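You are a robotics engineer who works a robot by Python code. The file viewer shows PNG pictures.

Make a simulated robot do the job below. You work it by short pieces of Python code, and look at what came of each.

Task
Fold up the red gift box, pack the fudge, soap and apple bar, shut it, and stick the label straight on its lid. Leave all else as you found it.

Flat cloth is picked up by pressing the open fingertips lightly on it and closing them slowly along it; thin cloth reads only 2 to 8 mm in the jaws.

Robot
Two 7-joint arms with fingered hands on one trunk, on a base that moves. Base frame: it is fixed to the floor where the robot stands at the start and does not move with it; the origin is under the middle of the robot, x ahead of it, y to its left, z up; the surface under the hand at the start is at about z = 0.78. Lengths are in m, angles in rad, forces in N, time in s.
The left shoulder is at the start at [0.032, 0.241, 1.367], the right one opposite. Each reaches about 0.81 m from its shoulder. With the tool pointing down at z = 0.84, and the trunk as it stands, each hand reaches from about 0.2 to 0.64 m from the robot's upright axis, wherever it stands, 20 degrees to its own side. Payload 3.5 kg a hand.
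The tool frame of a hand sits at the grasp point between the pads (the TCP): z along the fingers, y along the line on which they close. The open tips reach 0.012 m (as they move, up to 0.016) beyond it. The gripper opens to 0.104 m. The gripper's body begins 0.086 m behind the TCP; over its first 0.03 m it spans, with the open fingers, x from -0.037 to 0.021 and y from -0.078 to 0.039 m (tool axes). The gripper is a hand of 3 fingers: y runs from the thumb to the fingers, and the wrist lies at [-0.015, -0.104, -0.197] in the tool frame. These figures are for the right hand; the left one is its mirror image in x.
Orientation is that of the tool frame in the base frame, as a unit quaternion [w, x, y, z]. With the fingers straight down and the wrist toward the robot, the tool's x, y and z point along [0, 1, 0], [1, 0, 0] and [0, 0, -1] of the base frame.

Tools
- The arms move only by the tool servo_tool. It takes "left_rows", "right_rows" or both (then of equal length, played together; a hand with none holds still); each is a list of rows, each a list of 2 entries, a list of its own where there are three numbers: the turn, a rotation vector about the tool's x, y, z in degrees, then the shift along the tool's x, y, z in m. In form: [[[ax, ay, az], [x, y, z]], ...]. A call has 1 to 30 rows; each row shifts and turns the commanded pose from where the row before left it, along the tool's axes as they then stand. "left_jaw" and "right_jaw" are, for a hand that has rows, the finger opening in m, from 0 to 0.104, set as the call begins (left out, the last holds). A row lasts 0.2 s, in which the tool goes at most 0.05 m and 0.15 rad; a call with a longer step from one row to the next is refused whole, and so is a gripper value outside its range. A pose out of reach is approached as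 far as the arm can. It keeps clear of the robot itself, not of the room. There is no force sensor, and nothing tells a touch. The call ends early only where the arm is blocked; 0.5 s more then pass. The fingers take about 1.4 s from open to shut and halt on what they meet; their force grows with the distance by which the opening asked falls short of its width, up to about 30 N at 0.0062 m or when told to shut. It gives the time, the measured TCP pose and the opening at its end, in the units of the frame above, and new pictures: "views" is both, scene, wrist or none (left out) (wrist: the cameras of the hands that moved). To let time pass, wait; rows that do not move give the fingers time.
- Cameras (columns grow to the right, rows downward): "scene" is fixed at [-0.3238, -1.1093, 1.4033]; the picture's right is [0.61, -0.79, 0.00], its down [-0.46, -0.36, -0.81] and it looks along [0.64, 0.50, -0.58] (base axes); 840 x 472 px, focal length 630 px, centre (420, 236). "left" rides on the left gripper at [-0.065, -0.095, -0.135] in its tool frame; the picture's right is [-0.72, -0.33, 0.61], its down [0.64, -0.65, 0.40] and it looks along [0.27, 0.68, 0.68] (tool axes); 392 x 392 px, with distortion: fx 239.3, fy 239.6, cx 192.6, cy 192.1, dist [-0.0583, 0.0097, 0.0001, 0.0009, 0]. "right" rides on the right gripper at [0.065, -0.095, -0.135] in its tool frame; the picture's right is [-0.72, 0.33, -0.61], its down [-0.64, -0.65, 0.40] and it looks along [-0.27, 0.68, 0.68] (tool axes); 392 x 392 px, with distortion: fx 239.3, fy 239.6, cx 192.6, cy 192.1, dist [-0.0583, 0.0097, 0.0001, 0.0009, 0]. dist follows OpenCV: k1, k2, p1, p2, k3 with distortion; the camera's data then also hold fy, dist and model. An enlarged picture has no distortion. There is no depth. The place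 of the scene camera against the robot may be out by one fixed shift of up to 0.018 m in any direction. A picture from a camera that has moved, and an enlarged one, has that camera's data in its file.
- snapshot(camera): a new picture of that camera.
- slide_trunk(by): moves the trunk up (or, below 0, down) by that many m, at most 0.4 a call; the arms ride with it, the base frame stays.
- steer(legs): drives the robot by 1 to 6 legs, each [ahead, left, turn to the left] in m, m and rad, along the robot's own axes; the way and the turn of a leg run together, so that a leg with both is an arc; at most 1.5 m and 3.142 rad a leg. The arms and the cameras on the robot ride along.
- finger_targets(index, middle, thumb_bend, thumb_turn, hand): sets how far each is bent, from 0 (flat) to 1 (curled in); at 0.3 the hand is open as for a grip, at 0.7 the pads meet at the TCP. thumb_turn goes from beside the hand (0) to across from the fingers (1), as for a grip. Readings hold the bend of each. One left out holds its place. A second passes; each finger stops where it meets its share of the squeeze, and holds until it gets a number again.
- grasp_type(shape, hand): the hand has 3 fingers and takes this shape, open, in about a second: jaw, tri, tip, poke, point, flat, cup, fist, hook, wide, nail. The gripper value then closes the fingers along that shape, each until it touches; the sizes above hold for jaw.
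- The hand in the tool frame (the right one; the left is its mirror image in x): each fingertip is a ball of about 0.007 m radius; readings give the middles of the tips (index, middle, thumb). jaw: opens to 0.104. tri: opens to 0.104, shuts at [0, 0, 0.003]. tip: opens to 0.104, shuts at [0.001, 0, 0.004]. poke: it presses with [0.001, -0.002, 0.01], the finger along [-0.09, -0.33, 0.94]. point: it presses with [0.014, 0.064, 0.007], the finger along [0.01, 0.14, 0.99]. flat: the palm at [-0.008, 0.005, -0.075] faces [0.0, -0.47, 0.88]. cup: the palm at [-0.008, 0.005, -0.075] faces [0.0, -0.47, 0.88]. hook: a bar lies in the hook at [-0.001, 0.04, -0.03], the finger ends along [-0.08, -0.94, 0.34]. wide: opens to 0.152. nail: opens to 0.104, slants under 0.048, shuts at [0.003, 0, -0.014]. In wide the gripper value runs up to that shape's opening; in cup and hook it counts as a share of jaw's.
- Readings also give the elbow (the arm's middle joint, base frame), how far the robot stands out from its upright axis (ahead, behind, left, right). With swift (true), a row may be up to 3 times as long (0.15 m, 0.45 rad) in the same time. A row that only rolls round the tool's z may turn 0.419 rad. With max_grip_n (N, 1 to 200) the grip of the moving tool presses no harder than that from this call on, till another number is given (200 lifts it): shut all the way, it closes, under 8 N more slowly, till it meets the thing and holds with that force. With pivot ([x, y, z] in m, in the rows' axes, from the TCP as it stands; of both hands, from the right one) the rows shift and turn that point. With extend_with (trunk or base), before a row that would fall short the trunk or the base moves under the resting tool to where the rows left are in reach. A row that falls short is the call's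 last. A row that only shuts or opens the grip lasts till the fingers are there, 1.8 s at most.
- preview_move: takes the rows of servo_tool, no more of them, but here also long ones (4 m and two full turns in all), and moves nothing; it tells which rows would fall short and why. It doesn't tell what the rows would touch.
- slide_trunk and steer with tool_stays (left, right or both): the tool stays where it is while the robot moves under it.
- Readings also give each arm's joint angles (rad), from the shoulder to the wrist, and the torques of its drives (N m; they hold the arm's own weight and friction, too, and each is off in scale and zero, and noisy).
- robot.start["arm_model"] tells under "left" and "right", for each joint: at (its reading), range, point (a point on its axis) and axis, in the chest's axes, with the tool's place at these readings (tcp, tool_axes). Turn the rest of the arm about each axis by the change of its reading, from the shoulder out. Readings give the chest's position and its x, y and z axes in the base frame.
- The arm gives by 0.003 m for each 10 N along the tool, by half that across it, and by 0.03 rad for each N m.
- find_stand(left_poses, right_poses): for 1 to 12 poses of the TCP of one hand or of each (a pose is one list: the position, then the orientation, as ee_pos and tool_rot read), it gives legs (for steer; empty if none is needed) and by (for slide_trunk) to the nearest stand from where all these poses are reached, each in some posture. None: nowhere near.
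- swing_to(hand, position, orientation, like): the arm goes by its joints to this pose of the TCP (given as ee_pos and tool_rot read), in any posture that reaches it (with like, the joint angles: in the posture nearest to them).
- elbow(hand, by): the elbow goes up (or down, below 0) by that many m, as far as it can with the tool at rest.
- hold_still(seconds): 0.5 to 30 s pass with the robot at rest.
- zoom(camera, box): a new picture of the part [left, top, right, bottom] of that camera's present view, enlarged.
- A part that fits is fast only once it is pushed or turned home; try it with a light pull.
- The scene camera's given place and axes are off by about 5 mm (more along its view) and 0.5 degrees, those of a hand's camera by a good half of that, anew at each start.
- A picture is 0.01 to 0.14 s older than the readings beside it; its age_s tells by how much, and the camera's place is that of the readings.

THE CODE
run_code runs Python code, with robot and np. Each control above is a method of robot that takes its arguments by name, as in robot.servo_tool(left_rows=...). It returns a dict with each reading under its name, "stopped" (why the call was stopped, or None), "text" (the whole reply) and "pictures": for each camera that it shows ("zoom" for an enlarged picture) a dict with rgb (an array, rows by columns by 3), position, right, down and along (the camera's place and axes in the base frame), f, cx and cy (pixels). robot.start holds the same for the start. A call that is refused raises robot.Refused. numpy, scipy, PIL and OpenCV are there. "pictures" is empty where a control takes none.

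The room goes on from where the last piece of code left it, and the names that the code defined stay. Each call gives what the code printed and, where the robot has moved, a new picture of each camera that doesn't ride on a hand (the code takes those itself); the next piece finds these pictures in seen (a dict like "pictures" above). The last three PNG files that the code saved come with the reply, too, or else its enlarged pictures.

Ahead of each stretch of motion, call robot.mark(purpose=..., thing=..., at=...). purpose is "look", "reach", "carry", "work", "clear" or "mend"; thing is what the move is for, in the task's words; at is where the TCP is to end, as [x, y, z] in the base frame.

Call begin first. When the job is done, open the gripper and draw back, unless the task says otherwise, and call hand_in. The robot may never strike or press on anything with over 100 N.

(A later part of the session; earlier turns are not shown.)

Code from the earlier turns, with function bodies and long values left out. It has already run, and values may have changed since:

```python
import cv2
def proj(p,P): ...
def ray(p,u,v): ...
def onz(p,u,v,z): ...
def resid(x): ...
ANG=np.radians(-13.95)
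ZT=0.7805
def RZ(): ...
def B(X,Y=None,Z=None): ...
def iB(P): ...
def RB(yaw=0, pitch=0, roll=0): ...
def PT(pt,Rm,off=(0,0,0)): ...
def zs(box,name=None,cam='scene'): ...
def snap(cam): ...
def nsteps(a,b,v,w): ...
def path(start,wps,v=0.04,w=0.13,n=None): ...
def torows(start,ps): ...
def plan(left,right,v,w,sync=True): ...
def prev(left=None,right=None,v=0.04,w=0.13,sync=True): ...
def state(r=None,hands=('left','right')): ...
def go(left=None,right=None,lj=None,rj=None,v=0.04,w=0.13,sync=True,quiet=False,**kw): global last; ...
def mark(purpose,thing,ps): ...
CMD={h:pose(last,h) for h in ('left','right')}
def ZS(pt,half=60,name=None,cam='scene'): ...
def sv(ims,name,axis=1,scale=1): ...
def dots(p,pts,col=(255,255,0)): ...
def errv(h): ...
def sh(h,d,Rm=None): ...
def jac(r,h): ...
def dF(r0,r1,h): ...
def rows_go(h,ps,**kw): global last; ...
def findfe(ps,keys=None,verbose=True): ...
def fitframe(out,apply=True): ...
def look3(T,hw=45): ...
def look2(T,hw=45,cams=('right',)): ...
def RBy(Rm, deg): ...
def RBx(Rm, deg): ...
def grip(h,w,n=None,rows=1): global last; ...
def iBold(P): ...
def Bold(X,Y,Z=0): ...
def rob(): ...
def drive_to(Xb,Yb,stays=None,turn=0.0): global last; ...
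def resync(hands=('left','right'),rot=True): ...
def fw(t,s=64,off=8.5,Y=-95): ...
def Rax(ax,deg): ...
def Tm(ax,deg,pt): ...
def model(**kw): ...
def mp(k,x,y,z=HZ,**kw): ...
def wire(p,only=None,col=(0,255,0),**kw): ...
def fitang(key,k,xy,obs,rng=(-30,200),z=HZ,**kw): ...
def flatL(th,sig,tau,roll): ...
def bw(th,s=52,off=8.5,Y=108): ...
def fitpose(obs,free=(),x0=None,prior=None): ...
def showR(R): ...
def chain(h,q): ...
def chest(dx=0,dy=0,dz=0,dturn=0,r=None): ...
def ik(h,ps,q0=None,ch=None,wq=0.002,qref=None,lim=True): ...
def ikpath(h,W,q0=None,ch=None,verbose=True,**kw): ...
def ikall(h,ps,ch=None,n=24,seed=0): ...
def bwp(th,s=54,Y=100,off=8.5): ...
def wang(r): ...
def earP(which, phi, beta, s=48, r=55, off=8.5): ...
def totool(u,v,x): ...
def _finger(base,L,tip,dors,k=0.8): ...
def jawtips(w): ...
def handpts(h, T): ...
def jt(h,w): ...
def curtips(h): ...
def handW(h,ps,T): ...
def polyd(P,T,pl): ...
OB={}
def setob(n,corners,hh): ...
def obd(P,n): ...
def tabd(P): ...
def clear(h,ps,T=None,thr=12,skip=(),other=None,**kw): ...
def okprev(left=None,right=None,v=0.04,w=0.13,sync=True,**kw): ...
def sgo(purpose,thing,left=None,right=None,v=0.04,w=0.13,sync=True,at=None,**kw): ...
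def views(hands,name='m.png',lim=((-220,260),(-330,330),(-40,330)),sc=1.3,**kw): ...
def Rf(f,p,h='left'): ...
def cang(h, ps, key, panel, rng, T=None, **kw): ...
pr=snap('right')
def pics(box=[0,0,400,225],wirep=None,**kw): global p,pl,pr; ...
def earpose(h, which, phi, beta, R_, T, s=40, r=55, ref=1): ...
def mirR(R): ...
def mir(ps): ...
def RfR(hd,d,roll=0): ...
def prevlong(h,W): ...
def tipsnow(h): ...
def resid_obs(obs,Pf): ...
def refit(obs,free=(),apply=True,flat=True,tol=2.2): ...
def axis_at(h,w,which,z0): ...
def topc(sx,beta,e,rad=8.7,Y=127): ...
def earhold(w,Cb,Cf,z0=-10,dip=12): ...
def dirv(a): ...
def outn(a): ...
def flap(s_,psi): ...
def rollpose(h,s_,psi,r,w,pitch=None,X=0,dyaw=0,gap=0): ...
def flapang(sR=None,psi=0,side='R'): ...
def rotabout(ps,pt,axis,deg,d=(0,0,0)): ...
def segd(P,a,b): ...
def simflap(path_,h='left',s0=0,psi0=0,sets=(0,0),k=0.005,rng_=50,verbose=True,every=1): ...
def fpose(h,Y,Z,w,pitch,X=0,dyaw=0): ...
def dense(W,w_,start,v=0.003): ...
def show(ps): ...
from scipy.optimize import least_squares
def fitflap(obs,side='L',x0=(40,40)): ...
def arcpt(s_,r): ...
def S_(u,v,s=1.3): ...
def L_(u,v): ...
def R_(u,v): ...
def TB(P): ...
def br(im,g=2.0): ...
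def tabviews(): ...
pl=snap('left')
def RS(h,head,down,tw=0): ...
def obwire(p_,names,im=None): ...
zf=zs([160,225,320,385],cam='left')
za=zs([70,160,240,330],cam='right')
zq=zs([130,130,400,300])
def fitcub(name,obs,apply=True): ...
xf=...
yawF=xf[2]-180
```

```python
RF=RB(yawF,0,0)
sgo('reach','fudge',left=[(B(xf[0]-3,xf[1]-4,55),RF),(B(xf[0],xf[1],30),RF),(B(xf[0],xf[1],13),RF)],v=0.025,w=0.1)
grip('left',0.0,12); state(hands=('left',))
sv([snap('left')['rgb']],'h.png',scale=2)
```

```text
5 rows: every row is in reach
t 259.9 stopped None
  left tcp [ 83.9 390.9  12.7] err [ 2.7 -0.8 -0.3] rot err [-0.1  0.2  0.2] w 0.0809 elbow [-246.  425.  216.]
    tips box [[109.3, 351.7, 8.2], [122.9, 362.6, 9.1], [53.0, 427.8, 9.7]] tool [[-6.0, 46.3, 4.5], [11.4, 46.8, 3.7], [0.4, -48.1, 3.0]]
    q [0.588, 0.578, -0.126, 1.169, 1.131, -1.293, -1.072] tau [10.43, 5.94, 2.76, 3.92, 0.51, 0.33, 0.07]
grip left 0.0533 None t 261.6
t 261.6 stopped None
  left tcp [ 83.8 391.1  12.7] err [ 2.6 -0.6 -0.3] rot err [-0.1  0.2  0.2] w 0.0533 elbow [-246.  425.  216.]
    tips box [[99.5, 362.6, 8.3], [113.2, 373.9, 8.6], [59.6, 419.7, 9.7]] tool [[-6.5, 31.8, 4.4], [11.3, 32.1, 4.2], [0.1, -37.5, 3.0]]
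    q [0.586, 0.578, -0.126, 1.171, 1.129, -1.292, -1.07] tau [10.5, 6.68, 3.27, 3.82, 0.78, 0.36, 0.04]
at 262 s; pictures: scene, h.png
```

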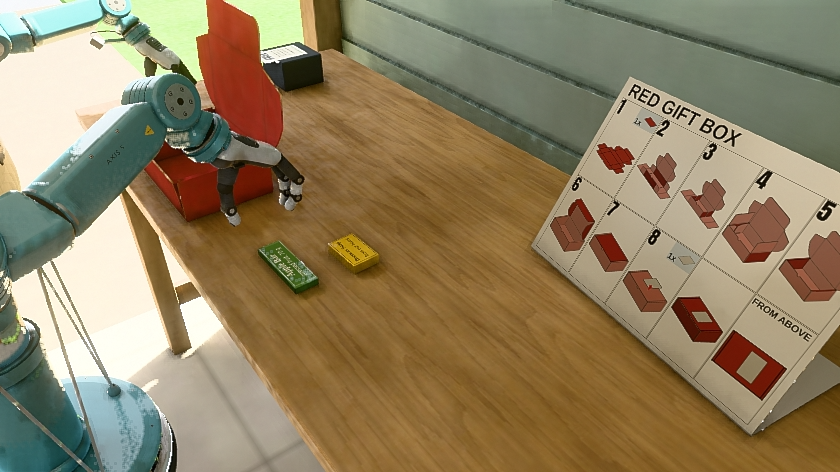

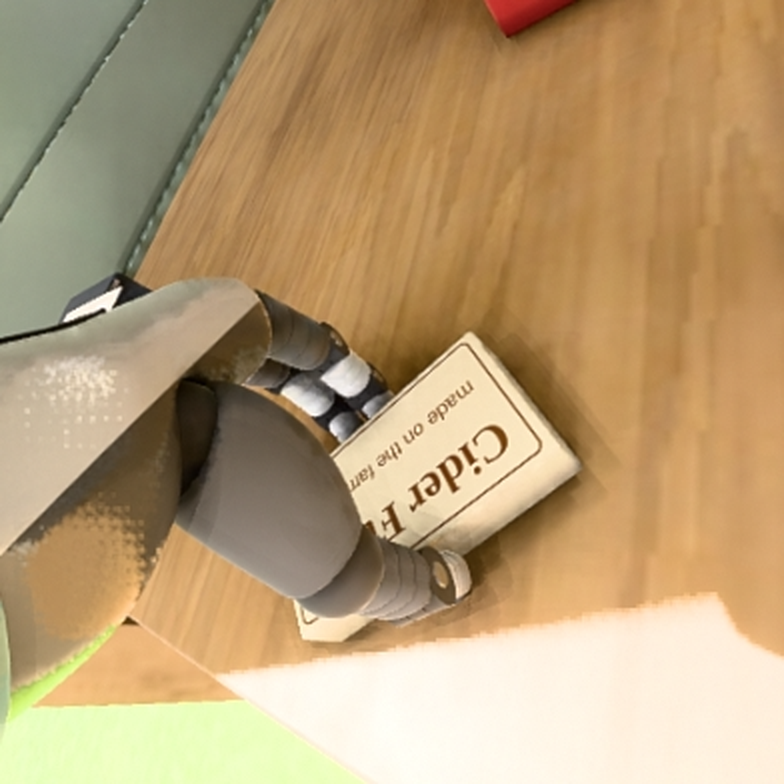

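```python
R90=RB(-90,0,0)
WF=[(B(75,385,60),RF),(B(45,310,112),RB(-62,0,0)),(B(16,190,120),RB(-82,0,0)),(B(12,80,118),R90),(B(12,53,95),R90),(B(12,52,50),R90)]
RA=RB(1,0,0)
WAp=[(B(-7,-350,55),RA),(B(-7,-350.6,12.5),RA)]
for w_ in WF: print(clear('left',w_,thr=20,skip=('fudge','table')))
sgo('carry','fudge',left=WF,right=WAp,v=0.035,w=0.12,at=(B(12,52,16),None))
pics([0,0,420,300])
```

```text
{}
{}
{}
{}
{}
{'ebL': 't2 14', 'sL': 't2 17', 'mL': 't2 11', 'iL': 't2 10'}
14 rows: every row is in reach
t 264.9 stopped None
  left tcp [11.8 53.5 49.4] err [-0.2  1.5 -0.6] rot err [ 0.1 -0.2 -0. ] w 0.0512 elbow [-200.  311.  193.]
    tips box [[5.3, 21.7, 45.0], [23.1, 21.4, 45.1], [11.7, 89.3, 47.1]] tool [[-6.5, 31.8, 4.4], [11.3, 32.1, 4.2], [-0.1, -35.8, 2.4]]
    q [0.712, 0.215, -0.682, 1.51, 1.037, -1.438, -0.881] tau [11.04, -0.51, 3.39, 4.45, 0.61, 0.53, 0.14]
  right tcp [  -8.8 -350.1   13. ] err [-1.8  0.5  0.5] rot err [ 0.1 -0.1  0.1] w 0.0636 elbow [-381. -435.  223.]
    tips box [[30.9, -343.2, 8.9], [31.0, -361.1, 9.0], [-49.8, -350.1, 9.5]] tool [[6.3, 39.8, 4.0], [-11.6, 39.6, 4.0], [0.7, -41.0, 3.5]]
    q [-0.089, 0.815, -0.045, 1.963, 0.548, -0.997, 0.386] tau [4.55, 5.98, 3.8, 4.47, -0.2, 0.52, 0.13]
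at 265 s; pictures: scene, s.png, h.png
```

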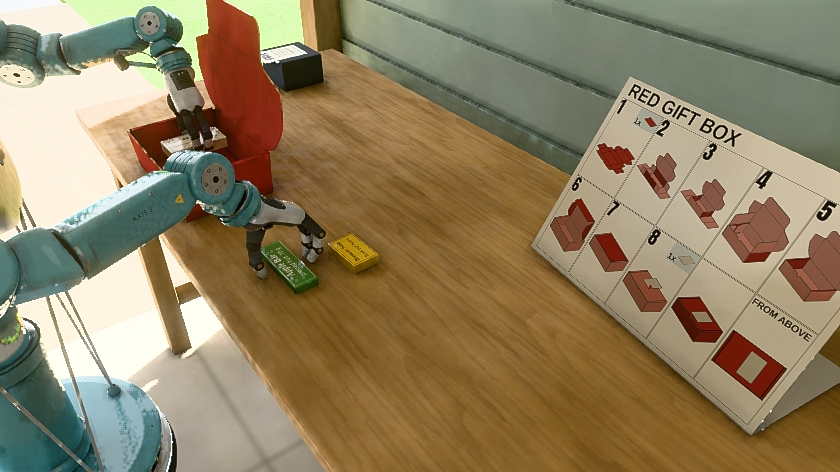

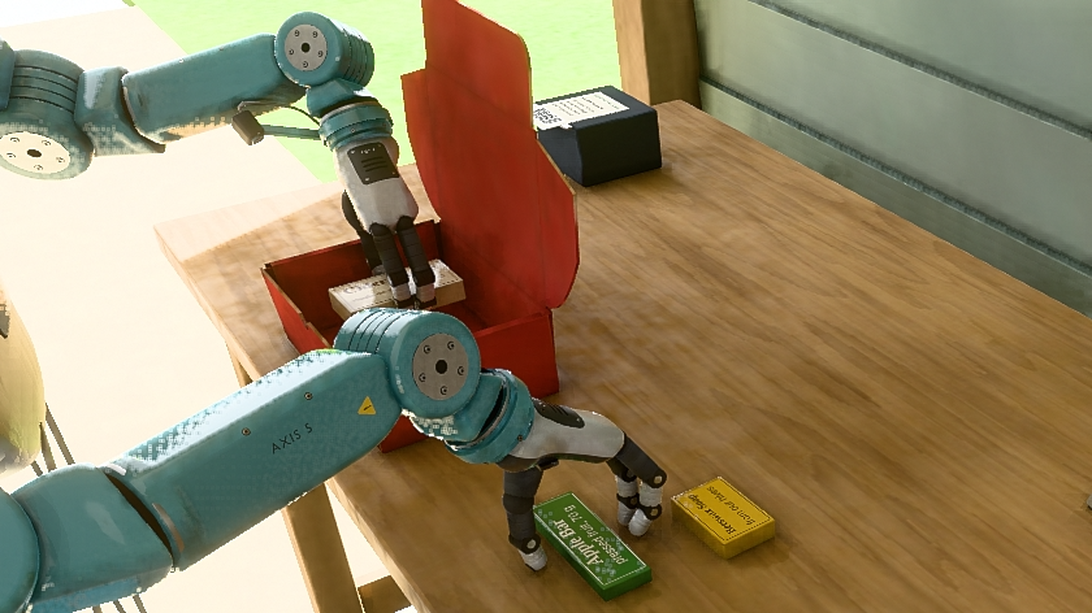

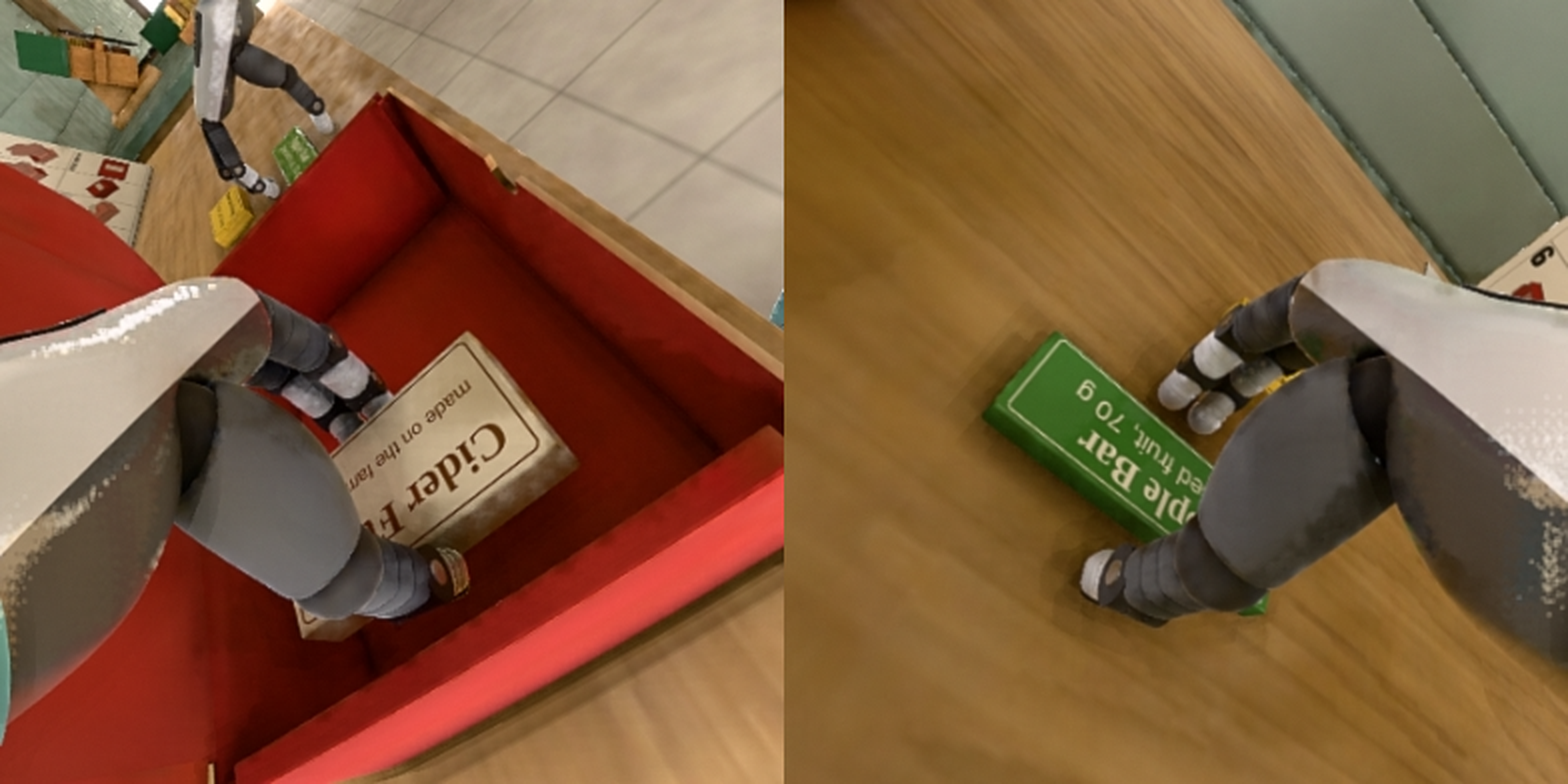

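```python
sgo('carry','fudge',left=[(B(16,52,24),R90),(B(16,52,15.5),R90)],right=[(B(-6,-350.6,11.3),RA)],rj=0.0,v=0.008,w=0.1,max_grip_n=12)
mark('clear','fudge',(B(16,52,120),None))
grip('left',0.066); state()
pl=snap('left'); pr=snap('right'); sv([pl['rgb'],pr['rgb']],'h.png',scale=2)
```

```text
5 rows: every row is in reach
t 266.4 stopped None
  left tcp [16.3 52.2 15.8] err [0.3 0.2 0.3] rot err [-0.  -0.2 -0. ] w 0.051 elbow [-204.  303.  193.]
    tips box [[9.9, 21.4, 11.1], [27.6, 20.1, 11.6], [18.4, 87.8, 13.0]] tool [[-6.4, 30.8, 4.7], [11.3, 32.1, 4.2], [2.1, -35.6, 2.8]]
    q [0.696, 0.194, -0.696, 1.396, 1.028, -1.363, -0.967] tau [10.7, -1.16, 2.91, 4.02, 0.56, 0.4, 0.08]
  right tcp [  -5.8 -350.1   12.9] err [0.2 0.5 1.6] rot err [-0.  -0.2  0.1] w 0.036 elbow [-384. -437.  220.]
    tips box [[17.5, -343.5, 8.6], [18.4, -360.1, 9.0], [-34.7, -350.9, 10.0]] tool [[6.2, 23.4, 4.3], [-10.4, 24.0, 3.9], [-0.4, -28.9, 2.9]]
    q [-0.079, 0.813, -0.052, 1.951, 0.546, -0.993, 0.382] tau [3.43, 6.05, 3.86, 4.21, -0.01, 0.17, 0.12]
grip left 0.0669 None t 267.6
t 267.6 stopped None
  left tcp [16.9 52.  14.7] err [ 0.9  0.  -0.8] rot err [-0.  -0.2 -0. ] w 0.0669 elbow [-204.  302.  190.]
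    tips box [[10.6, 11.9, 10.0], [27.9, 10.8, 9.8], [18.0, 94.2, 11.8]] tool [[-6.3, 40.1, 4.7], [11.0, 41.2, 4.9], [1.2, -42.2, 2.9]]
    q [0.696, 0.194, -0.696, 1.396, 1.028, -1.361, -0.967] tau [10.56, -0.83, 2.63, 3.88, 0.55, 0.3, 0.08]
  right tcp [  -6.3 -350.1   12.5] err [-0.3  0.5  1.2] rot err [ 0.1 -0.2  0.1] w 0.0351 elbow [-384. -437.  220.]
    tips box [[17.0, -344.1, 8.3], [17.9, -360.1, 8.6], [-32.2, -349.8, 9.3]] tool [[5.6, 23.4, 4.1], [-10.4, 24.0, 3.9], [0.7, -25.9, 3.3]]
    q [-0.077, 0.813, -0.054, 1.951, 0.548, -0.995, 0.382] tau [4.24, 6.39, 3.58, 4.4, -0.06, 0.45, 0.14]
at 268 s; pictures: scene, h.png
```

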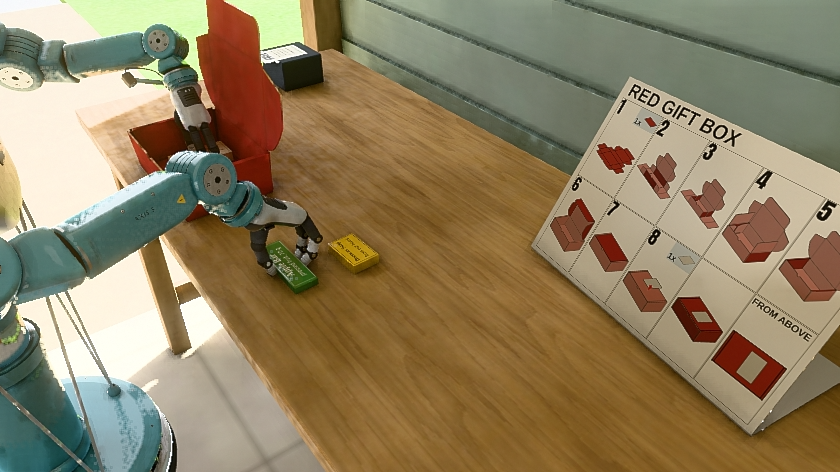

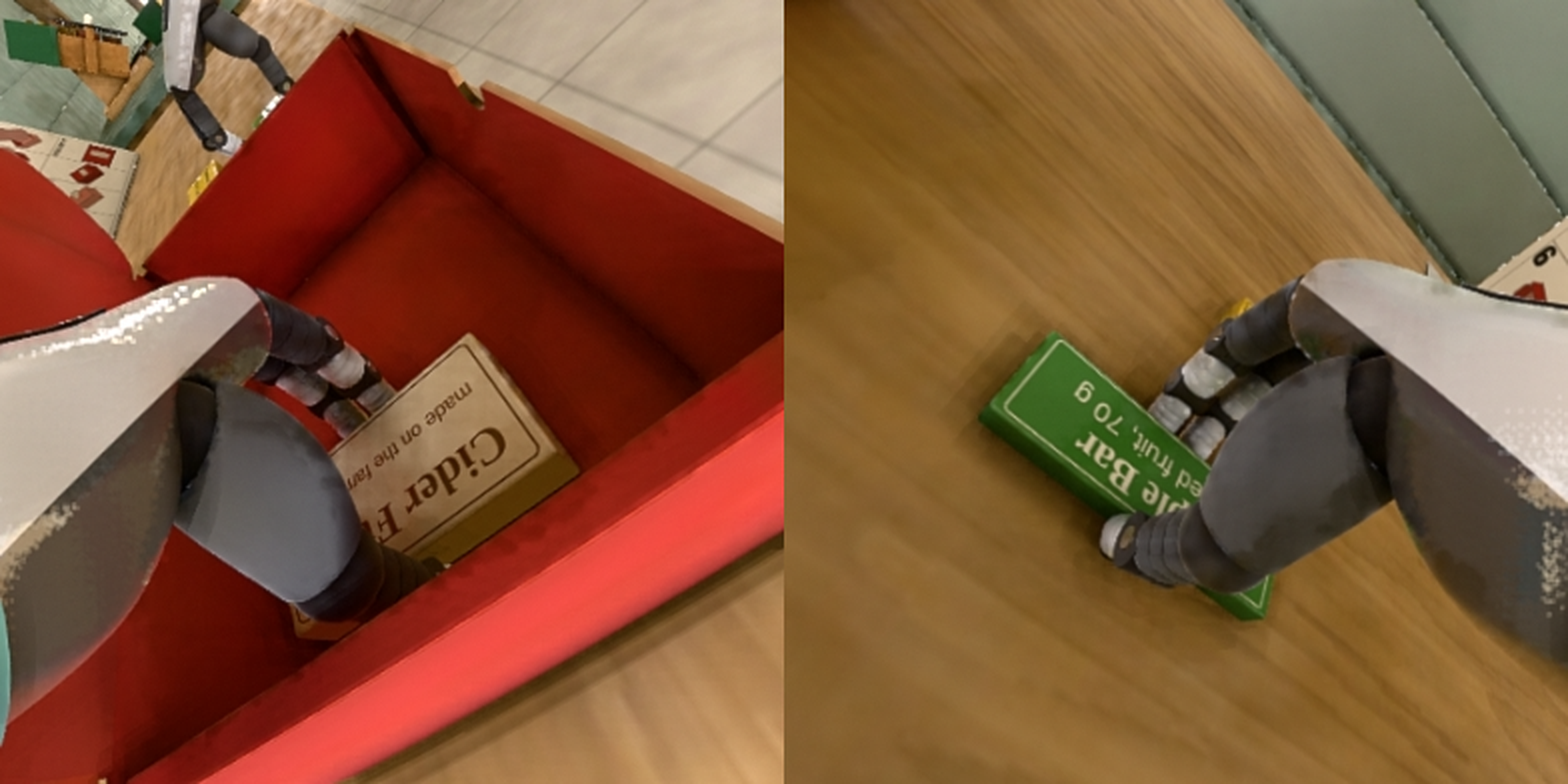

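```python
def flappose(h,phi,lid,head,down,l=112,d=50,back=0,tw=0):
    k='lL' if h=='left' else 'lR'; sg=1 if h=='left' else -1
    pt=mp(k,159+l,sg*(114+d),1.4,**{k:phi,'lid':lid}); Rm=RS(h,head,down,tw)
    return PT(pt,Rm,(0,0,3.5+back))
SEQ=[(0,0,72,42),(25,0,62,42),(50,0,50,42),(75,0,38,42),(98,0,30,42),(98,24,30,38),(98,48,30,34)]
def ang(phi,lid,t=43): return dict(lL=phi,lR=phi,lid=lid,tuck=t)
for dz in (0,80):
    print('dz',dz)
    W=[(B(16,52,120),R90),(B(30,170,190),RS('left',30,70)),flappose('left',0,0,72,42,back=75)]+[flappose('left',*s_) for s_ in SEQ]
    _=ikpath('left',W,ch=chest(0,0,dz))
for s_ in SEQ:
    pL=flappose('left',*s_); pR=flappose('right',*s_)
    print(s_,iB(pL[0]).round(),clear('left',pL,jt('left',0.004),thr=40,skip=('fudge',),other=(pR,jt('right',0.004)),**ang(s_[0],s_[1])))
```

```text
dz 0
 q [ 0.81  0.22 -0.65  1.62  1.09 -1.57 -0.75] e 0.0 elbow [-177.  314.  215.] wrist [ 31. 156. 317.]
 q [ 0.45 -0.17 -0.44  2.15 -0.7  -2.01  1.14] e 0.1 elbow [-260.  200.  160.] wrist [-93. 120. 370.]
 q [ 0.51 -0.05  0.28  2.12  0.5  -1.67  0.56] e 0.1 elbow [-243.  258.  162.] wrist [-65. 336. 364.]
 q [ 0.41 -0.15  0.15  2.03  0.38 -1.46  0.53] e 0.0 elbow [-269.  224.  152.] wrist [-48. 283. 313.]
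 q [ 0.29 -0.25  0.09  2.19  0.15 -1.42  0.63] e 0.0 elbow [-303.  191.  147.] wrist [-88. 251. 316.]
 q [ 0.16 -0.4  -0.05  2.29 -0.19 -1.33  0.77] e 0.0 elbow [-340.  144.  154.] wrist [-120.  201.  317.]
 q [ 0.08 -0.4  -0.29  2.28 -0.57 -1.28  1.1 ] e 0.0 elbow [-365.  136.  155.] wrist [-137.  143.  318.]
 q [ 0.08 -0.4  -0.45  2.2  -0.82 -1.31  1.36] e 0.0 elbow [-365.  132.  157.] wrist [-139.   96.  319.]
 q [-0.14 -0.3  -0.53  2.29 -0.86 -1.17  1.51] e 0.0 elbow [-430.  158.  150.] wrist [-190.  100.  282.]
 q [-0.32 -0.19 -0.54  2.26 -0.94 -0.95  1.75] e 0.0 elbow [-483.  187.  155.] wrist [-226.  104.  229.]
dz 80
 q [ 0.71  0.21 -0.69  1.47  1.03 -1.41 -0.91] e 0.0 elbow [-199.  310.  275.] wrist [ 31. 156. 317.]
 q [ 0.24 -0.2  -0.39  2.05 -0.72 -1.71  1.23] e 0.1 elbow [-319.  193.  222.] wrist [-93. 120. 370.]
 q [ 0.3   0.08  0.18  2.02  0.6  -1.35  0.56] e 0.1 elbow [-302.  291.  220.] wrist [-65. 336. 364.]
 q [ 0.27 -0.03  0.07  1.88  0.48 -1.16  0.51] e 0.0 elbow [-309.  256.  217.] wrist [-48. 283. 313.]
 q [ 0.15 -0.16  0.06  2.04  0.24 -1.12  0.63] e 0.0 elbow [-346.  214.  214.] wrist [-88. 251. 316.]
 q [ 0.02 -0.37 -0.    2.13 -0.1  -1.03  0.74] e 0.0 elbow [-381.  151.  228.] wrist [-120.  201.  317.]
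 q [-0.07 -0.4  -0.21  2.12 -0.53 -0.96  1.14] e 0.0 elbow [-404.  137.  235.] wrist [-137.  143.  318.]
 q [-0.06 -0.4  -0.35  2.05 -0.83 -1.01  1.47] e 0.0 elbow [-404.  133.  237.] wrist [-139.   96.  319.]
 q [-0.27 -0.34 -0.4   2.1  -0.9  -0.83  1.63] e 0.0 elbow [-463.  149.  241.] wrist [-190.  100.  282.]
 q [-0.41 -0.31 -0.36  2.02 -1.04 -0.59  1.88] e 0.0 elbow [-500.  157.  251.] wrist [-226.  104.  229.]
(0, 0, 72, 42) [100. 166. 193.] {'lL': 'm3 -1'}
(25, 0, 62, 42) [ 78. 162. 195.] {'lid': 'i3 40', 'lL': 'i3 0'}
(50, 0, 50, 42) [ 61. 148. 197.] {'lid': 'i3 37', 'lL': 'i3 -1'}
(75, 0, 38, 42) [ 50. 129. 198.] {'lid': 'i3 35', 'lL': 'i3 -2'}
(98, 0, 30, 42) [ 49. 108. 198.] {'lid': 'i3 33', 'lL': 'i3 -4'}
(98, 24, 30, 38) [  5. 108. 172.] {'lid': 'i3 31', 'lL': 'i3 -4'}
(98, 48, 30, 34) [-25. 108. 131.] {'lid': 'i2 30', 'tuck': 't1 14', 'efL': 'm3 37', 'lL': 'i3 -4', 'sL': 'm3 33', 'mL': 'm3 31', 'iL': 'm3 33'}
at 268 s; pictures: none, as the robot has not moved
```

```python
SEQ=[(0,0,74,42,0),(25,0,56,42,-6),(50,0,38,42,-13),(75,0,19,42,-21),(97,0,4,42,-28),(97,24,4,38,-28),(97,48,4,34,-28)]
def fp(h,s_,**kw): return flappose(h,*s_[:4],tw=s_[4],**kw)
WLs=[(B(16,52,120),R90),(B(50,170,200),RB(-35,0,-20)),fp('left',SEQ[0],back=75)]+[fp('left',s_) for s_ in SEQ]
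_=ikpath('left',WLs)
for s_ in SEQ:
    pL=fp('left',s_); pR=fp('right',s_); n=mp('lL',271,164,10,**ang(s_[0],s_[1]))-mp('lL',271,164,0,**ang(s_[0],s_[1])); nt=(RZ().T@pL[1]).T@(-n/10)
    print(s_,iB(pL[0]).round(),nt.round(2),clear('left',pL,jt('left',0.004),thr=40,skip=('fudge',),other=(pR,jt('right',0.004)),**ang(s_[0],s_[1])))
print(prevlong('left',WLs))
```

```text
 q [ 0.81  0.22 -0.65  1.62  1.09 -1.57 -0.75] e 0.0 elbow [-177.  314.  215.] wrist [ 31. 156. 317.]
 q [ 0.72  0.35 -0.21  1.83  0.99 -1.69  0.06] e 0.0 elbow [-201.  362.  210.] wrist [ 11. 297. 380.]
 q [ 0.49  0.13  0.17  2.09  0.64 -1.58  0.69] e 0.0 elbow [-251.  309.  162.] wrist [-59. 342. 364.]
 q [ 0.41  0.03  0.04  2.01  0.5  -1.39  0.66] e 0.0 elbow [-270.  274.  150.] wrist [-44. 288. 313.]
 q [ 0.32 -0.09 -0.    2.18  0.19 -1.46  0.86] e 0.0 elbow [-296.  234.  142.] wrist [-82. 251. 322.]
 q [ 0.24 -0.23 -0.1   2.27 -0.12 -1.5   1.05] e 0.0 elbow [-317.  189.  144.] wrist [-109.  208.  330.]
 q [ 0.18 -0.37 -0.23  2.28 -0.43 -1.49  1.26] e 0.0 elbow [-337.  146.  154.] wrist [-123.  160.  335.]
 q [ 0.16 -0.4  -0.35  2.24 -0.62 -1.5   1.53] e 0.0 elbow [-343.  135.  158.] wrist [-127.  122.  336.]
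 q [-0.08 -0.3  -0.46  2.34 -0.64 -1.33  1.63] e 0.0 elbow [-413.  159.  147.] wrist [-180.  123.  297.]
 q [-0.29 -0.19 -0.49  2.32 -0.69 -1.06  1.81] e 0.0 elbow [-474.  189.  151.] wrist [-218.  124.  243.]
(0, 0, 74, 42, 0) [100. 167. 193.] [-0.11  0.96  0.27] {'lL': 'm3 -1'}
(25, 0, 56, 42, -6) [ 78. 162. 195.] [-0.03  1.    0.07] {'lL': 'm3 0'}
(50, 0, 38, 42, -13) [ 61. 148. 197.] [ 0.03  0.99 -0.16] {'lid': 'i3 38', 'lL': 'i3 0'}
(75, 0, 19, 42, -21) [ 51. 129. 198.] [ 0.07  0.92 -0.39] {'lid': 'i3 36', 'lL': 'i3 -1'}
(97, 0, 4, 42, -28) [ 49. 110. 198.] [ 0.12  0.8  -0.59] {'lid': 'i3 34', 'lL': 't3 -3'}
(97, 24, 4, 38, -28) [  5. 110. 172.] [ 0.14  0.81 -0.57] {'lid': 'i3 33', 'lL': 't3 -2'}
(97, 48, 4, 34, -28) [-25. 110. 131.] [ 0.16  0.83 -0.54] {'lid': 'i3 34', 'tuck': 't1 16', 'efL': 'm3 33', 'lL': 'i3 -2', 'sL': 'm2 30', 'mL': 'm2 28', 'iL': 'm3 30'}
every row is in reach
None
at 268 s; pictures: scene
```

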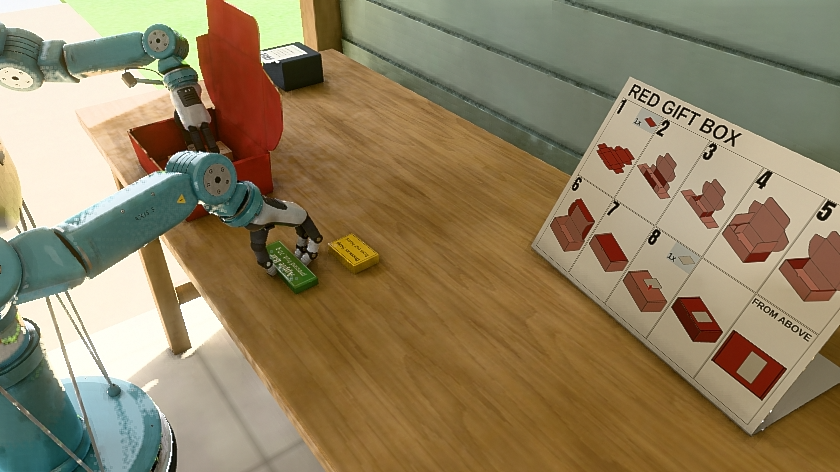

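```python
OB['fudge']=(B(14.5,54,0)[:2],ANG+np.pi/2,OB['fudge'][2],22.7)
WLw=[(B(16,52,70),R90),(B(12,60,120),R90),(B(10,160,165),RB(-60,0,-12)),(B(45,235,220),RB(-15,0,-32)),fp('left',SEQ[0],back=75)]
RA9=RB(90,0,0)
WRa=[(B(-7,-345,60),RA),(B(-5,-270,112),RB(25,0,0)),(B(2,-160,122),RB(65,0,0)),(B(8,-70,120),RB(88,0,0)),(B(9,-55,95),RA9),(B(9,-54,45),RA9)]
P_,N_=plan(WLw,WRa,0.035,0.13)
for i in range(0,N_,2): print(i,clear('left',P_['left'][i],jt('left',0.066),thr=25,skip=('table','floor','fudge','apple'),other=(P_['right'][i],None)),clear('right',P_['right'][i],thr=20,skip=('table','apple')))
```

```text
0 {'efL': 't2 23', 'ebL': 't2 12', 'sL': 't2 15', 'mL': 't2 10', 'iL': 't2 8'} {}
2 {'mL': 't3 24', 'iL': 't3 24'} {}
4 {} {}
6 {} {}
8 {} {}
10 {'lL': 'm1 20'} {}
12 {'lL': 'm2 18'} {}
14 {} {}
16 {} {}
18 {} {}
20 {} {'mR': 't2 20', 'iR': 't2 19'}
at 268 s; pictures: none, as the robot has not moved
```

```python
sgo('carry','apple bar',left=WLw,right=WRa,v=0.035,w=0.13,at=(B(9,-54,15),None))
pics([0,0,420,300])
```

```text
22 rows: every row is in reach
t 272.7 stopped None
  left tcp [ 84.1 220.7 241.5] err [-0.3  0.7 -1.4] rot err [-0.2  0.2 -0.1] w 0.0667 elbow [-264.  360.  172.]
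    tips box [[124.8, 224.5, 243.1], [120.9, 235.8, 230.7], [45.8, 207.9, 239.0]] tool [[-6.3, 40.1, 4.7], [10.9, 39.5, 4.2], [0.7, -40.4, 2.9]]
    q [0.466, 0.312, 0.058, 2.093, 0.723, -1.452, 0.836] tau [9.11, 3.03, 1.53, 3.47, 0.3, 0.8, 0.02]
  right tcp [  7.1 -55.5  43.8] err [-1.9 -1.5 -1.2] rot err [-0.2 -0.1 -0.1] w 0.0349 elbow [-197. -334.  212.]
    tips box [[1.4, -32.1, 39.8], [17.4, -31.5, 40.0], [6.9, -83.4, 40.7]] tool [[5.6, 23.4, 4.1], [-10.4, 24.0, 3.9], [0.2, -27.9, 3.0]]
    q [0.716, 0.461, -0.764, 1.621, 1.208, -1.316, -0.855] tau [11.28, -0.05, 3.72, 4.94, 0.63, 0.47, 0.12]
at 273 s; pictures: scene, s.png, h.png
```

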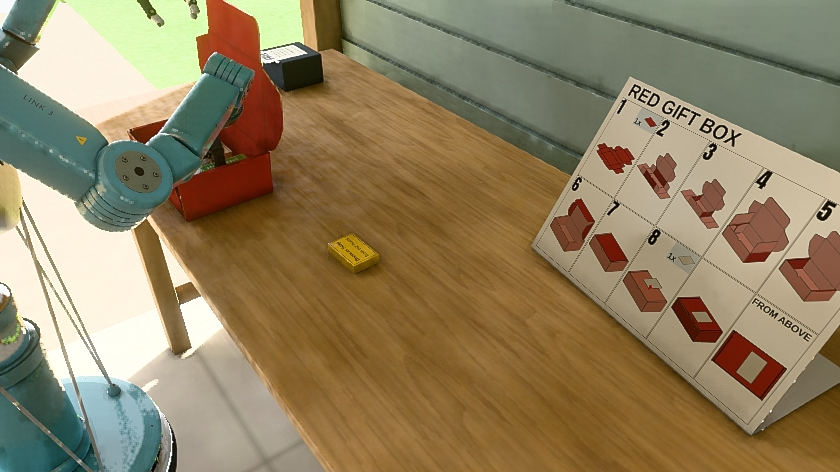

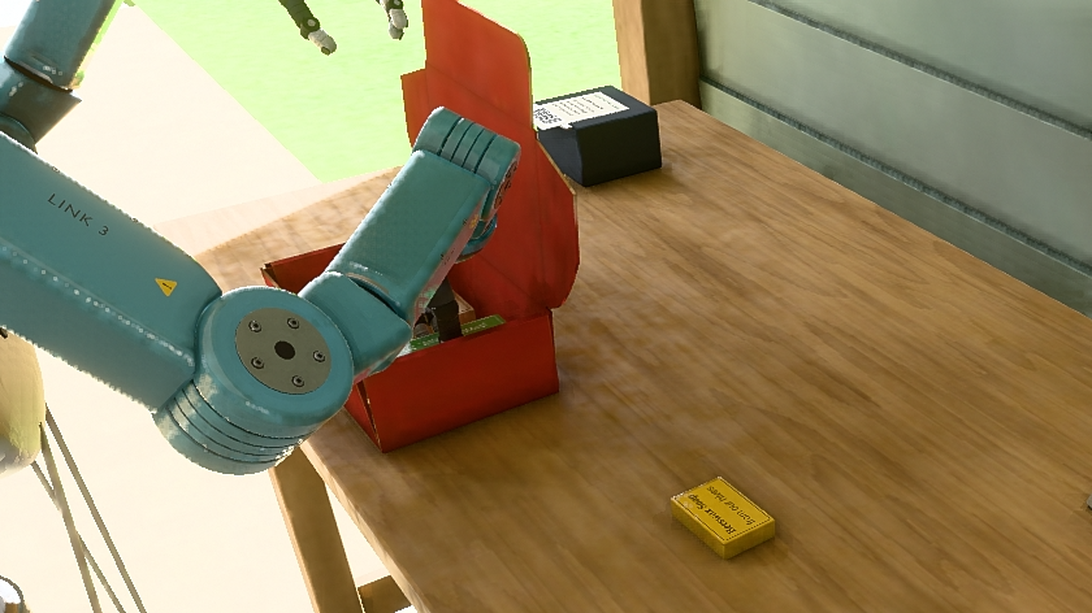

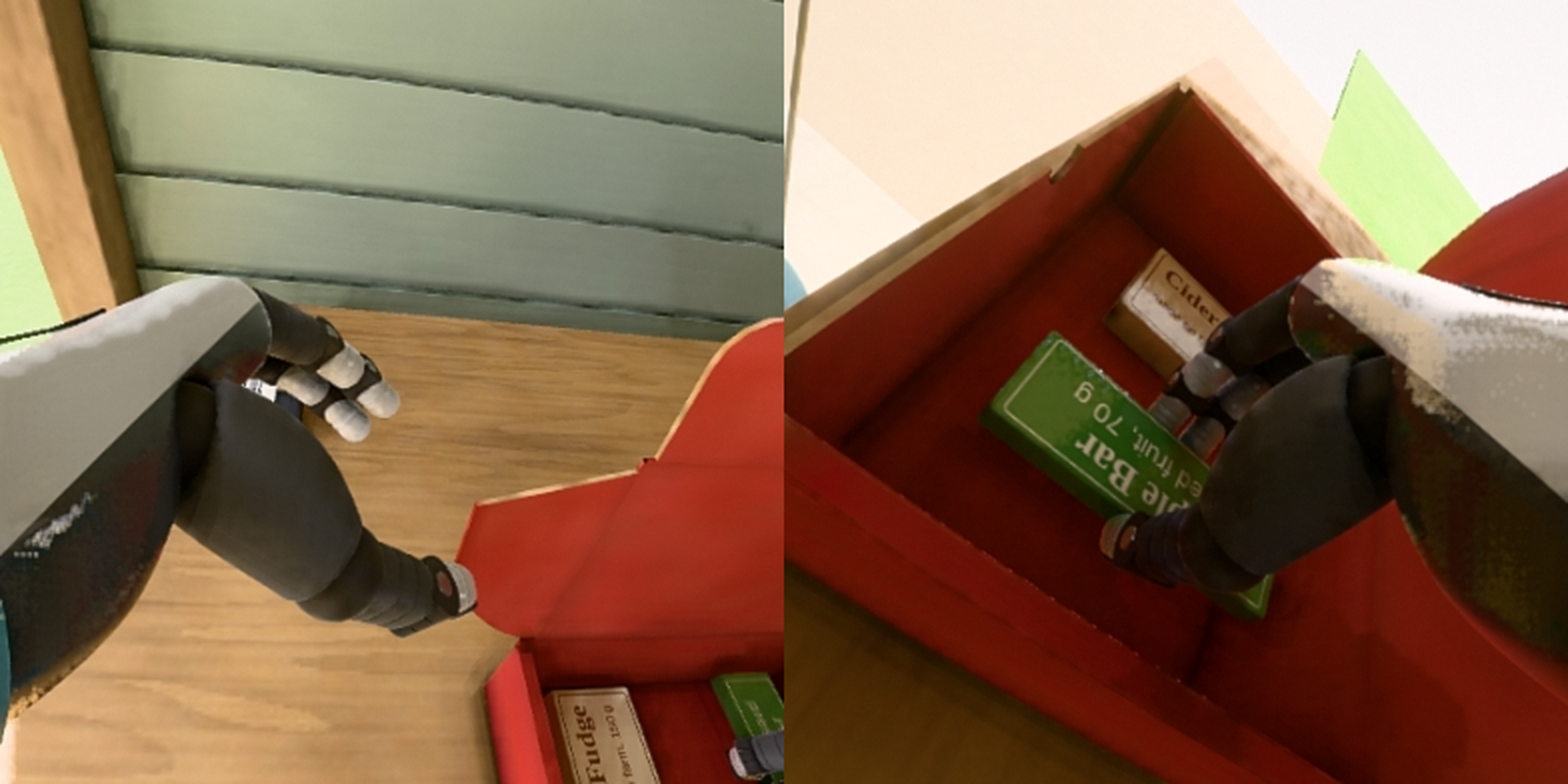

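```python
sgo('carry','apple bar',right=[(B(11,-54,24),RA9),(B(11,-54,15.5),RA9)],v=0.008,w=0.1)
mark('clear','apple bar',(B(11,-54,120),None))
grip('right',0.05); state(hands=('right',))
for yaw,roll in ((92,0),(92,-15),(-88,0)):
    print(yaw,roll); prevlong('right',[(B(11,-54,120),RA9),(B(30,-250,130),RB(90 if yaw>0 else 0,0,0)),(B(91,-388,100),RB(yaw,0,roll)),(B(91,-388,12),RB(yaw,0,roll))])
    S=ikall('right',(B(91,-388,12),RB(yaw,0,roll)),n=12); print([(round(s[0],2),s[1].round(2).tolist()) for s in S[:2]])
pl=snap('left'); pr=snap('right'); sv([pl['rgb'],pr['rgb']],'h.png',scale=2)
```

```text
4 rows: every row is in reach
t 273.9 stopped None
  right tcp [ 10.3 -54.   15.2] err [-0.7 -0.  -0.3] rot err [-0.3 -0.2 -0.1] w 0.0345 elbow [-199. -326.  206.]
    tips box [[4.6, -29.6, 11.3], [20.7, -30.0, 11.4], [9.9, -79.6, 11.8]] tool [[5.7, 24.4, 4.0], [-10.4, 24.0, 3.9], [0.5, -25.6, 3.3]]
    q [0.695, 0.436, -0.78, 1.534, 1.196, -1.264, -0.927] tau [10.01, 0.56, 3.53, 5.06, 0.48, 0.41, 0.22]
grip right 0.0487 None t 275.1
t 275.1 stopped None
  right tcp [ 10.3 -54.3  15.3] err [-0.7 -0.3 -0.2] rot err [-0.3 -0.2 -0.1] w 0.0487 elbow [-199. -326.  206.]
    tips box [[3.8, -22.6, 10.7], [20.6, -22.4, 12.1], [10.6, -86.9, 12.7]] tool [[6.4, 31.7, 4.7], [-10.4, 31.8, 3.4], [-0.3, -32.7, 2.5]]
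    q [0.693, 0.436, -0.78, 1.534, 1.196, -1.262, -0.925] tau [10.06, 0.1, 3.54, 4.86, 0.51, 0.3, 0.18]
92 0
right hand would fall short: row 4 (row 4: the arm is stretched; short by 0.034 m and 0.0 rad; the last pose is in reach with the trunk moved by -0.1 m; with extend_with the robot looks for a place from which the rows are in reach)
[]
92 -15
every row is in reach
[(np.float64(0.77), [1.21, 0.92, -1.59, 0.8, -0.71, 1.09, 0.96]), (np.float64(0.77), [1.25, 0.92, -1.68, 0.8, -0.64, 1.07, 0.93])]
-88 0
every row is in reach
[(np.float64(0.58), [1.43, 0.73, -1.93, 1.28, -2.15, 1.42, -0.8]), (np.float64(0.47), [1.26, 0.76, -1.62, 1.28, 0.82, -1.54, 2.26])]
at 275 s; pictures: scene, h.png
```

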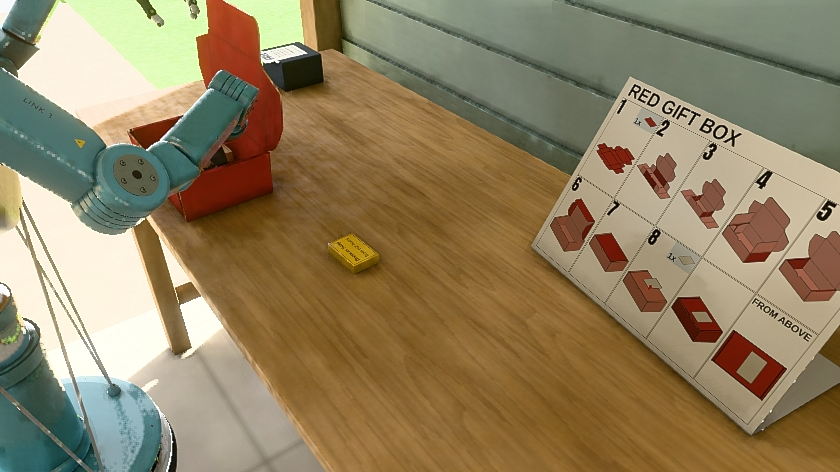

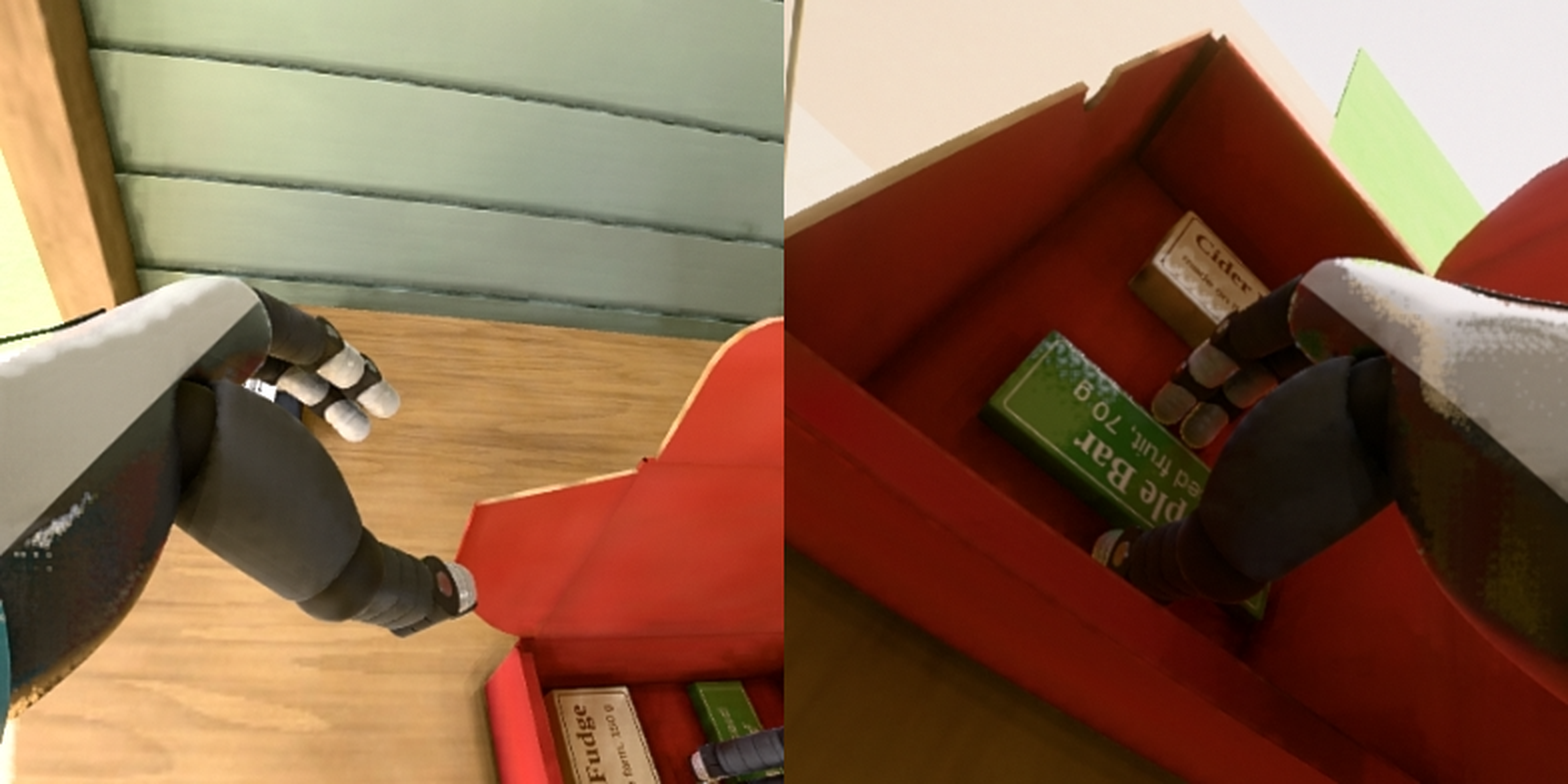

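```python
OB['apple']=(B(10.3,-55.5,0)[:2],ANG+np.pi/2,OB['apple'][2],14.9)
for yaw,roll in ((92,-13),(-88,0)):
    Rs=RB(yaw,0,roll); W=[(B(11,-54,120),RA9),(B(30,-250,130),RB(90 if yaw>0 else 0,0,roll/2)),(B(80,-375,80),Rs),(B(91,-388,13),Rs)]
    print(yaw); o=ikpath('right',path(CMD['right'],W,0.08,0.4),verbose=False)
    for q,e,pts in o[::2]+o[-1:]: print(q.round(2),round(e,1),pts[3].round(),pts[5].round())
    print(clear('right',W[-1],jt('right',0.095),thr=40), (W[-1][0]+jt('right',0.07)@Rs.T/1000)[:,2]*1000-ZT*1000)
    prevlong('right',W)
```

```text
92
[ 0.75  0.46 -0.76  1.65  1.22 -1.36 -0.81] 0.0 [-188. -333.  217.] [  26. -158.  262.]
[ 0.83  0.48 -0.73  1.74  1.27 -1.46 -0.7 ] 0.0 [-173. -337.  234.] [  26. -159.  318.]
[ 0.79  0.6  -0.65  1.79  1.34 -1.46 -0.79] 0.0 [-190. -372.  242.] [  23. -210.  324.]
[ 0.7   0.8  -0.51  1.76  1.48 -1.46 -1.01] 0.0 [-224. -423.  260.] [  20. -304.  327.]
[ 0.67  0.9  -0.41  1.61  1.58 -1.47 -1.27] 0.0 [-241. -446.  276.] [  27. -383.  325.]
[ 0.71  0.89 -0.39  1.3   1.6  -1.49 -1.62] 0.0 [-234. -445.  281.] [  45. -457.  297.]
[ 0.79  0.81 -0.43  0.97  1.56 -1.48 -1.87] 0.0 [-211. -426.  277.] [  60. -489.  250.]
[ 0.84  0.73 -0.46  0.75  1.53 -1.44 -2.03] 0.0 [-193. -407.  272.] [  65. -493.  209.]
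{'soap': 't3 10', 'table': 'i3 1'} [ 8.23999845 11.57698134 10.07688981]
every row is in reach
-88
[ 0.72  0.45 -0.77  1.6   1.21 -1.32 -0.86] 0.0 [-193. -330.  211.] [  26. -158.  240.]
[ 0.79  0.47 -0.74  1.7   1.24 -1.41 -0.75] 0.0 [-180. -335.  226.] [  26. -158.  292.]
[ 0.83  0.48 -0.73  1.74  1.27 -1.46 -0.7 ] 0.0 [-173. -336.  234.] [  26. -158.  317.]
[ 0.81  0.5  -0.71  1.78  1.25 -1.44 -0.65] 0.0 [-178. -344.  233.] [  20. -166.  320.]
[ 0.75  0.56 -0.66  1.86  1.19 -1.41 -0.51] 0.0 [-193. -361.  231.] [   5. -186.  322.]
[ 0.67  0.63 -0.59  1.97  1.08 -1.37 -0.3 ] 0.0 [-215. -382.  228.] [ -17. -209.  324.]
[ 0.57  0.7  -0.51  2.07  0.94 -1.36 -0.05] 0.0 [-240. -400.  225.] [ -41. -230.  325.]
[ 0.48  0.73 -0.42  2.14  0.78 -1.38  0.2 ] 0.0 [-261. -411.  223.] [ -61. -245.  326.]
[ 0.41  0.74 -0.35  2.19  0.64 -1.44  0.4 ] 0.0 [-276. -415.  220.] [ -72. -255.  327.]
[ 0.38  0.74 -0.3   2.19  0.53 -1.5   0.56] 0.0 [-282. -415.  217.] [ -75. -263.  327.]
[ 0.37  0.72 -0.28  2.18  0.45 -1.56  0.67] 0.0 [-283. -412.  214.] [ -73. -266.  327.]
[ 0.39  0.68 -0.28  2.15  0.33 -1.66  0.81] 0.0 [-278. -402.  207.] [ -65. -263.  325.]
[ 0.43  0.62 -0.29  2.09  0.18 -1.78  0.97] 0.0 [-266. -386.  200.] [ -50. -256.  322.]
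[ 0.48  0.55 -0.3   1.99  0.04 -1.9   1.13] 0.0 [-250. -367.  195.] [ -26. -249.  316.]
[ 0.54  0.48 -0.3   1.85 -0.08 -1.99  1.28] 0.0 [-232. -349.  195.] [   3. -248.  309.]
[ 0.57  0.33 -0.18  1.71 -0.29 -2.01  1.29] 0.0 [-218. -310.  185.] [  31. -253.  299.]
[ 0.62  0.3  -0.16  1.59 -0.34 -2.    1.37] 0.0 [-207. -302.  190.] [  52. -262.  288.]
[ 0.63  0.3  -0.14  1.5  -0.34 -1.95  1.41] 0.0 [-204. -302.  192.] [  62. -273.  275.]
[ 0.62  0.29 -0.14  1.37 -0.34 -1.82  1.46] 0.0 [-207. -299.  189.] [  69. -281.  235.]
[ 0.62  0.28 -0.14  1.28 -0.34 -1.74  1.5 ] 0.0 [-206. -296.  188.] [  72. -284.  210.]
{'soap': 't3 9', 'table': 'm3 2'} [ 9.5  9.  10. ]
every row is in reach
at 275 s; pictures: scene
```

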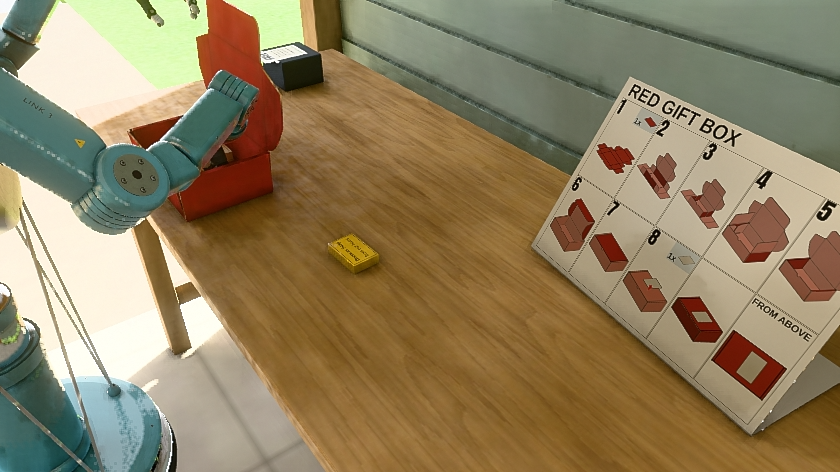

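```python
print('card',iB(onz(snap('scene'),532,248,ZT)).round())
Rs=RB(92,0,-13)
sgo('clear','apple bar',right=[(B(11,-54,60),RA9),(B(12,-60,108),RB(90,0,-2))],v=0.035,w=0.1,quiet=True)
sgo('reach','soap',right=[(B(25,-150,130),RB(91,0,-6)),(B(70,-340,105),RB(92,0,-11)),(B(88,-387,50),Rs),(B(91,-388,13),Rs)],rj=0.095,v=0.035,w=0.1)
pics([150,120,450,320])
```

```text
card [ 333. -548.    0.]
3 rows: every row is in reach
12 rows: every row is in reach
t 279.1 stopped None
  right tcp [  91.8 -388.8   13.2] err [ 0.8 -0.8  0.2] rot err [-0.3  0.2 -0.1] w 0.096 elbow [-190. -406.  273.]
    tips box [[84.5, -334.8, 7.7], [101.1, -333.6, 11.6], [94.4, -444.5, 9.8]] tool [[6.4, 54.2, 4.4], [-10.7, 54.8, 4.3], [0.2, -55.7, 3.2]]
    q [0.864, 0.717, -0.463, 0.71, 1.532, -1.45, -2.049] tau [10.35, 6.26, 2.75, 3.86, 0.48, -0.08, 0.18]
at 279 s; pictures: scene, s.png, h.png
```

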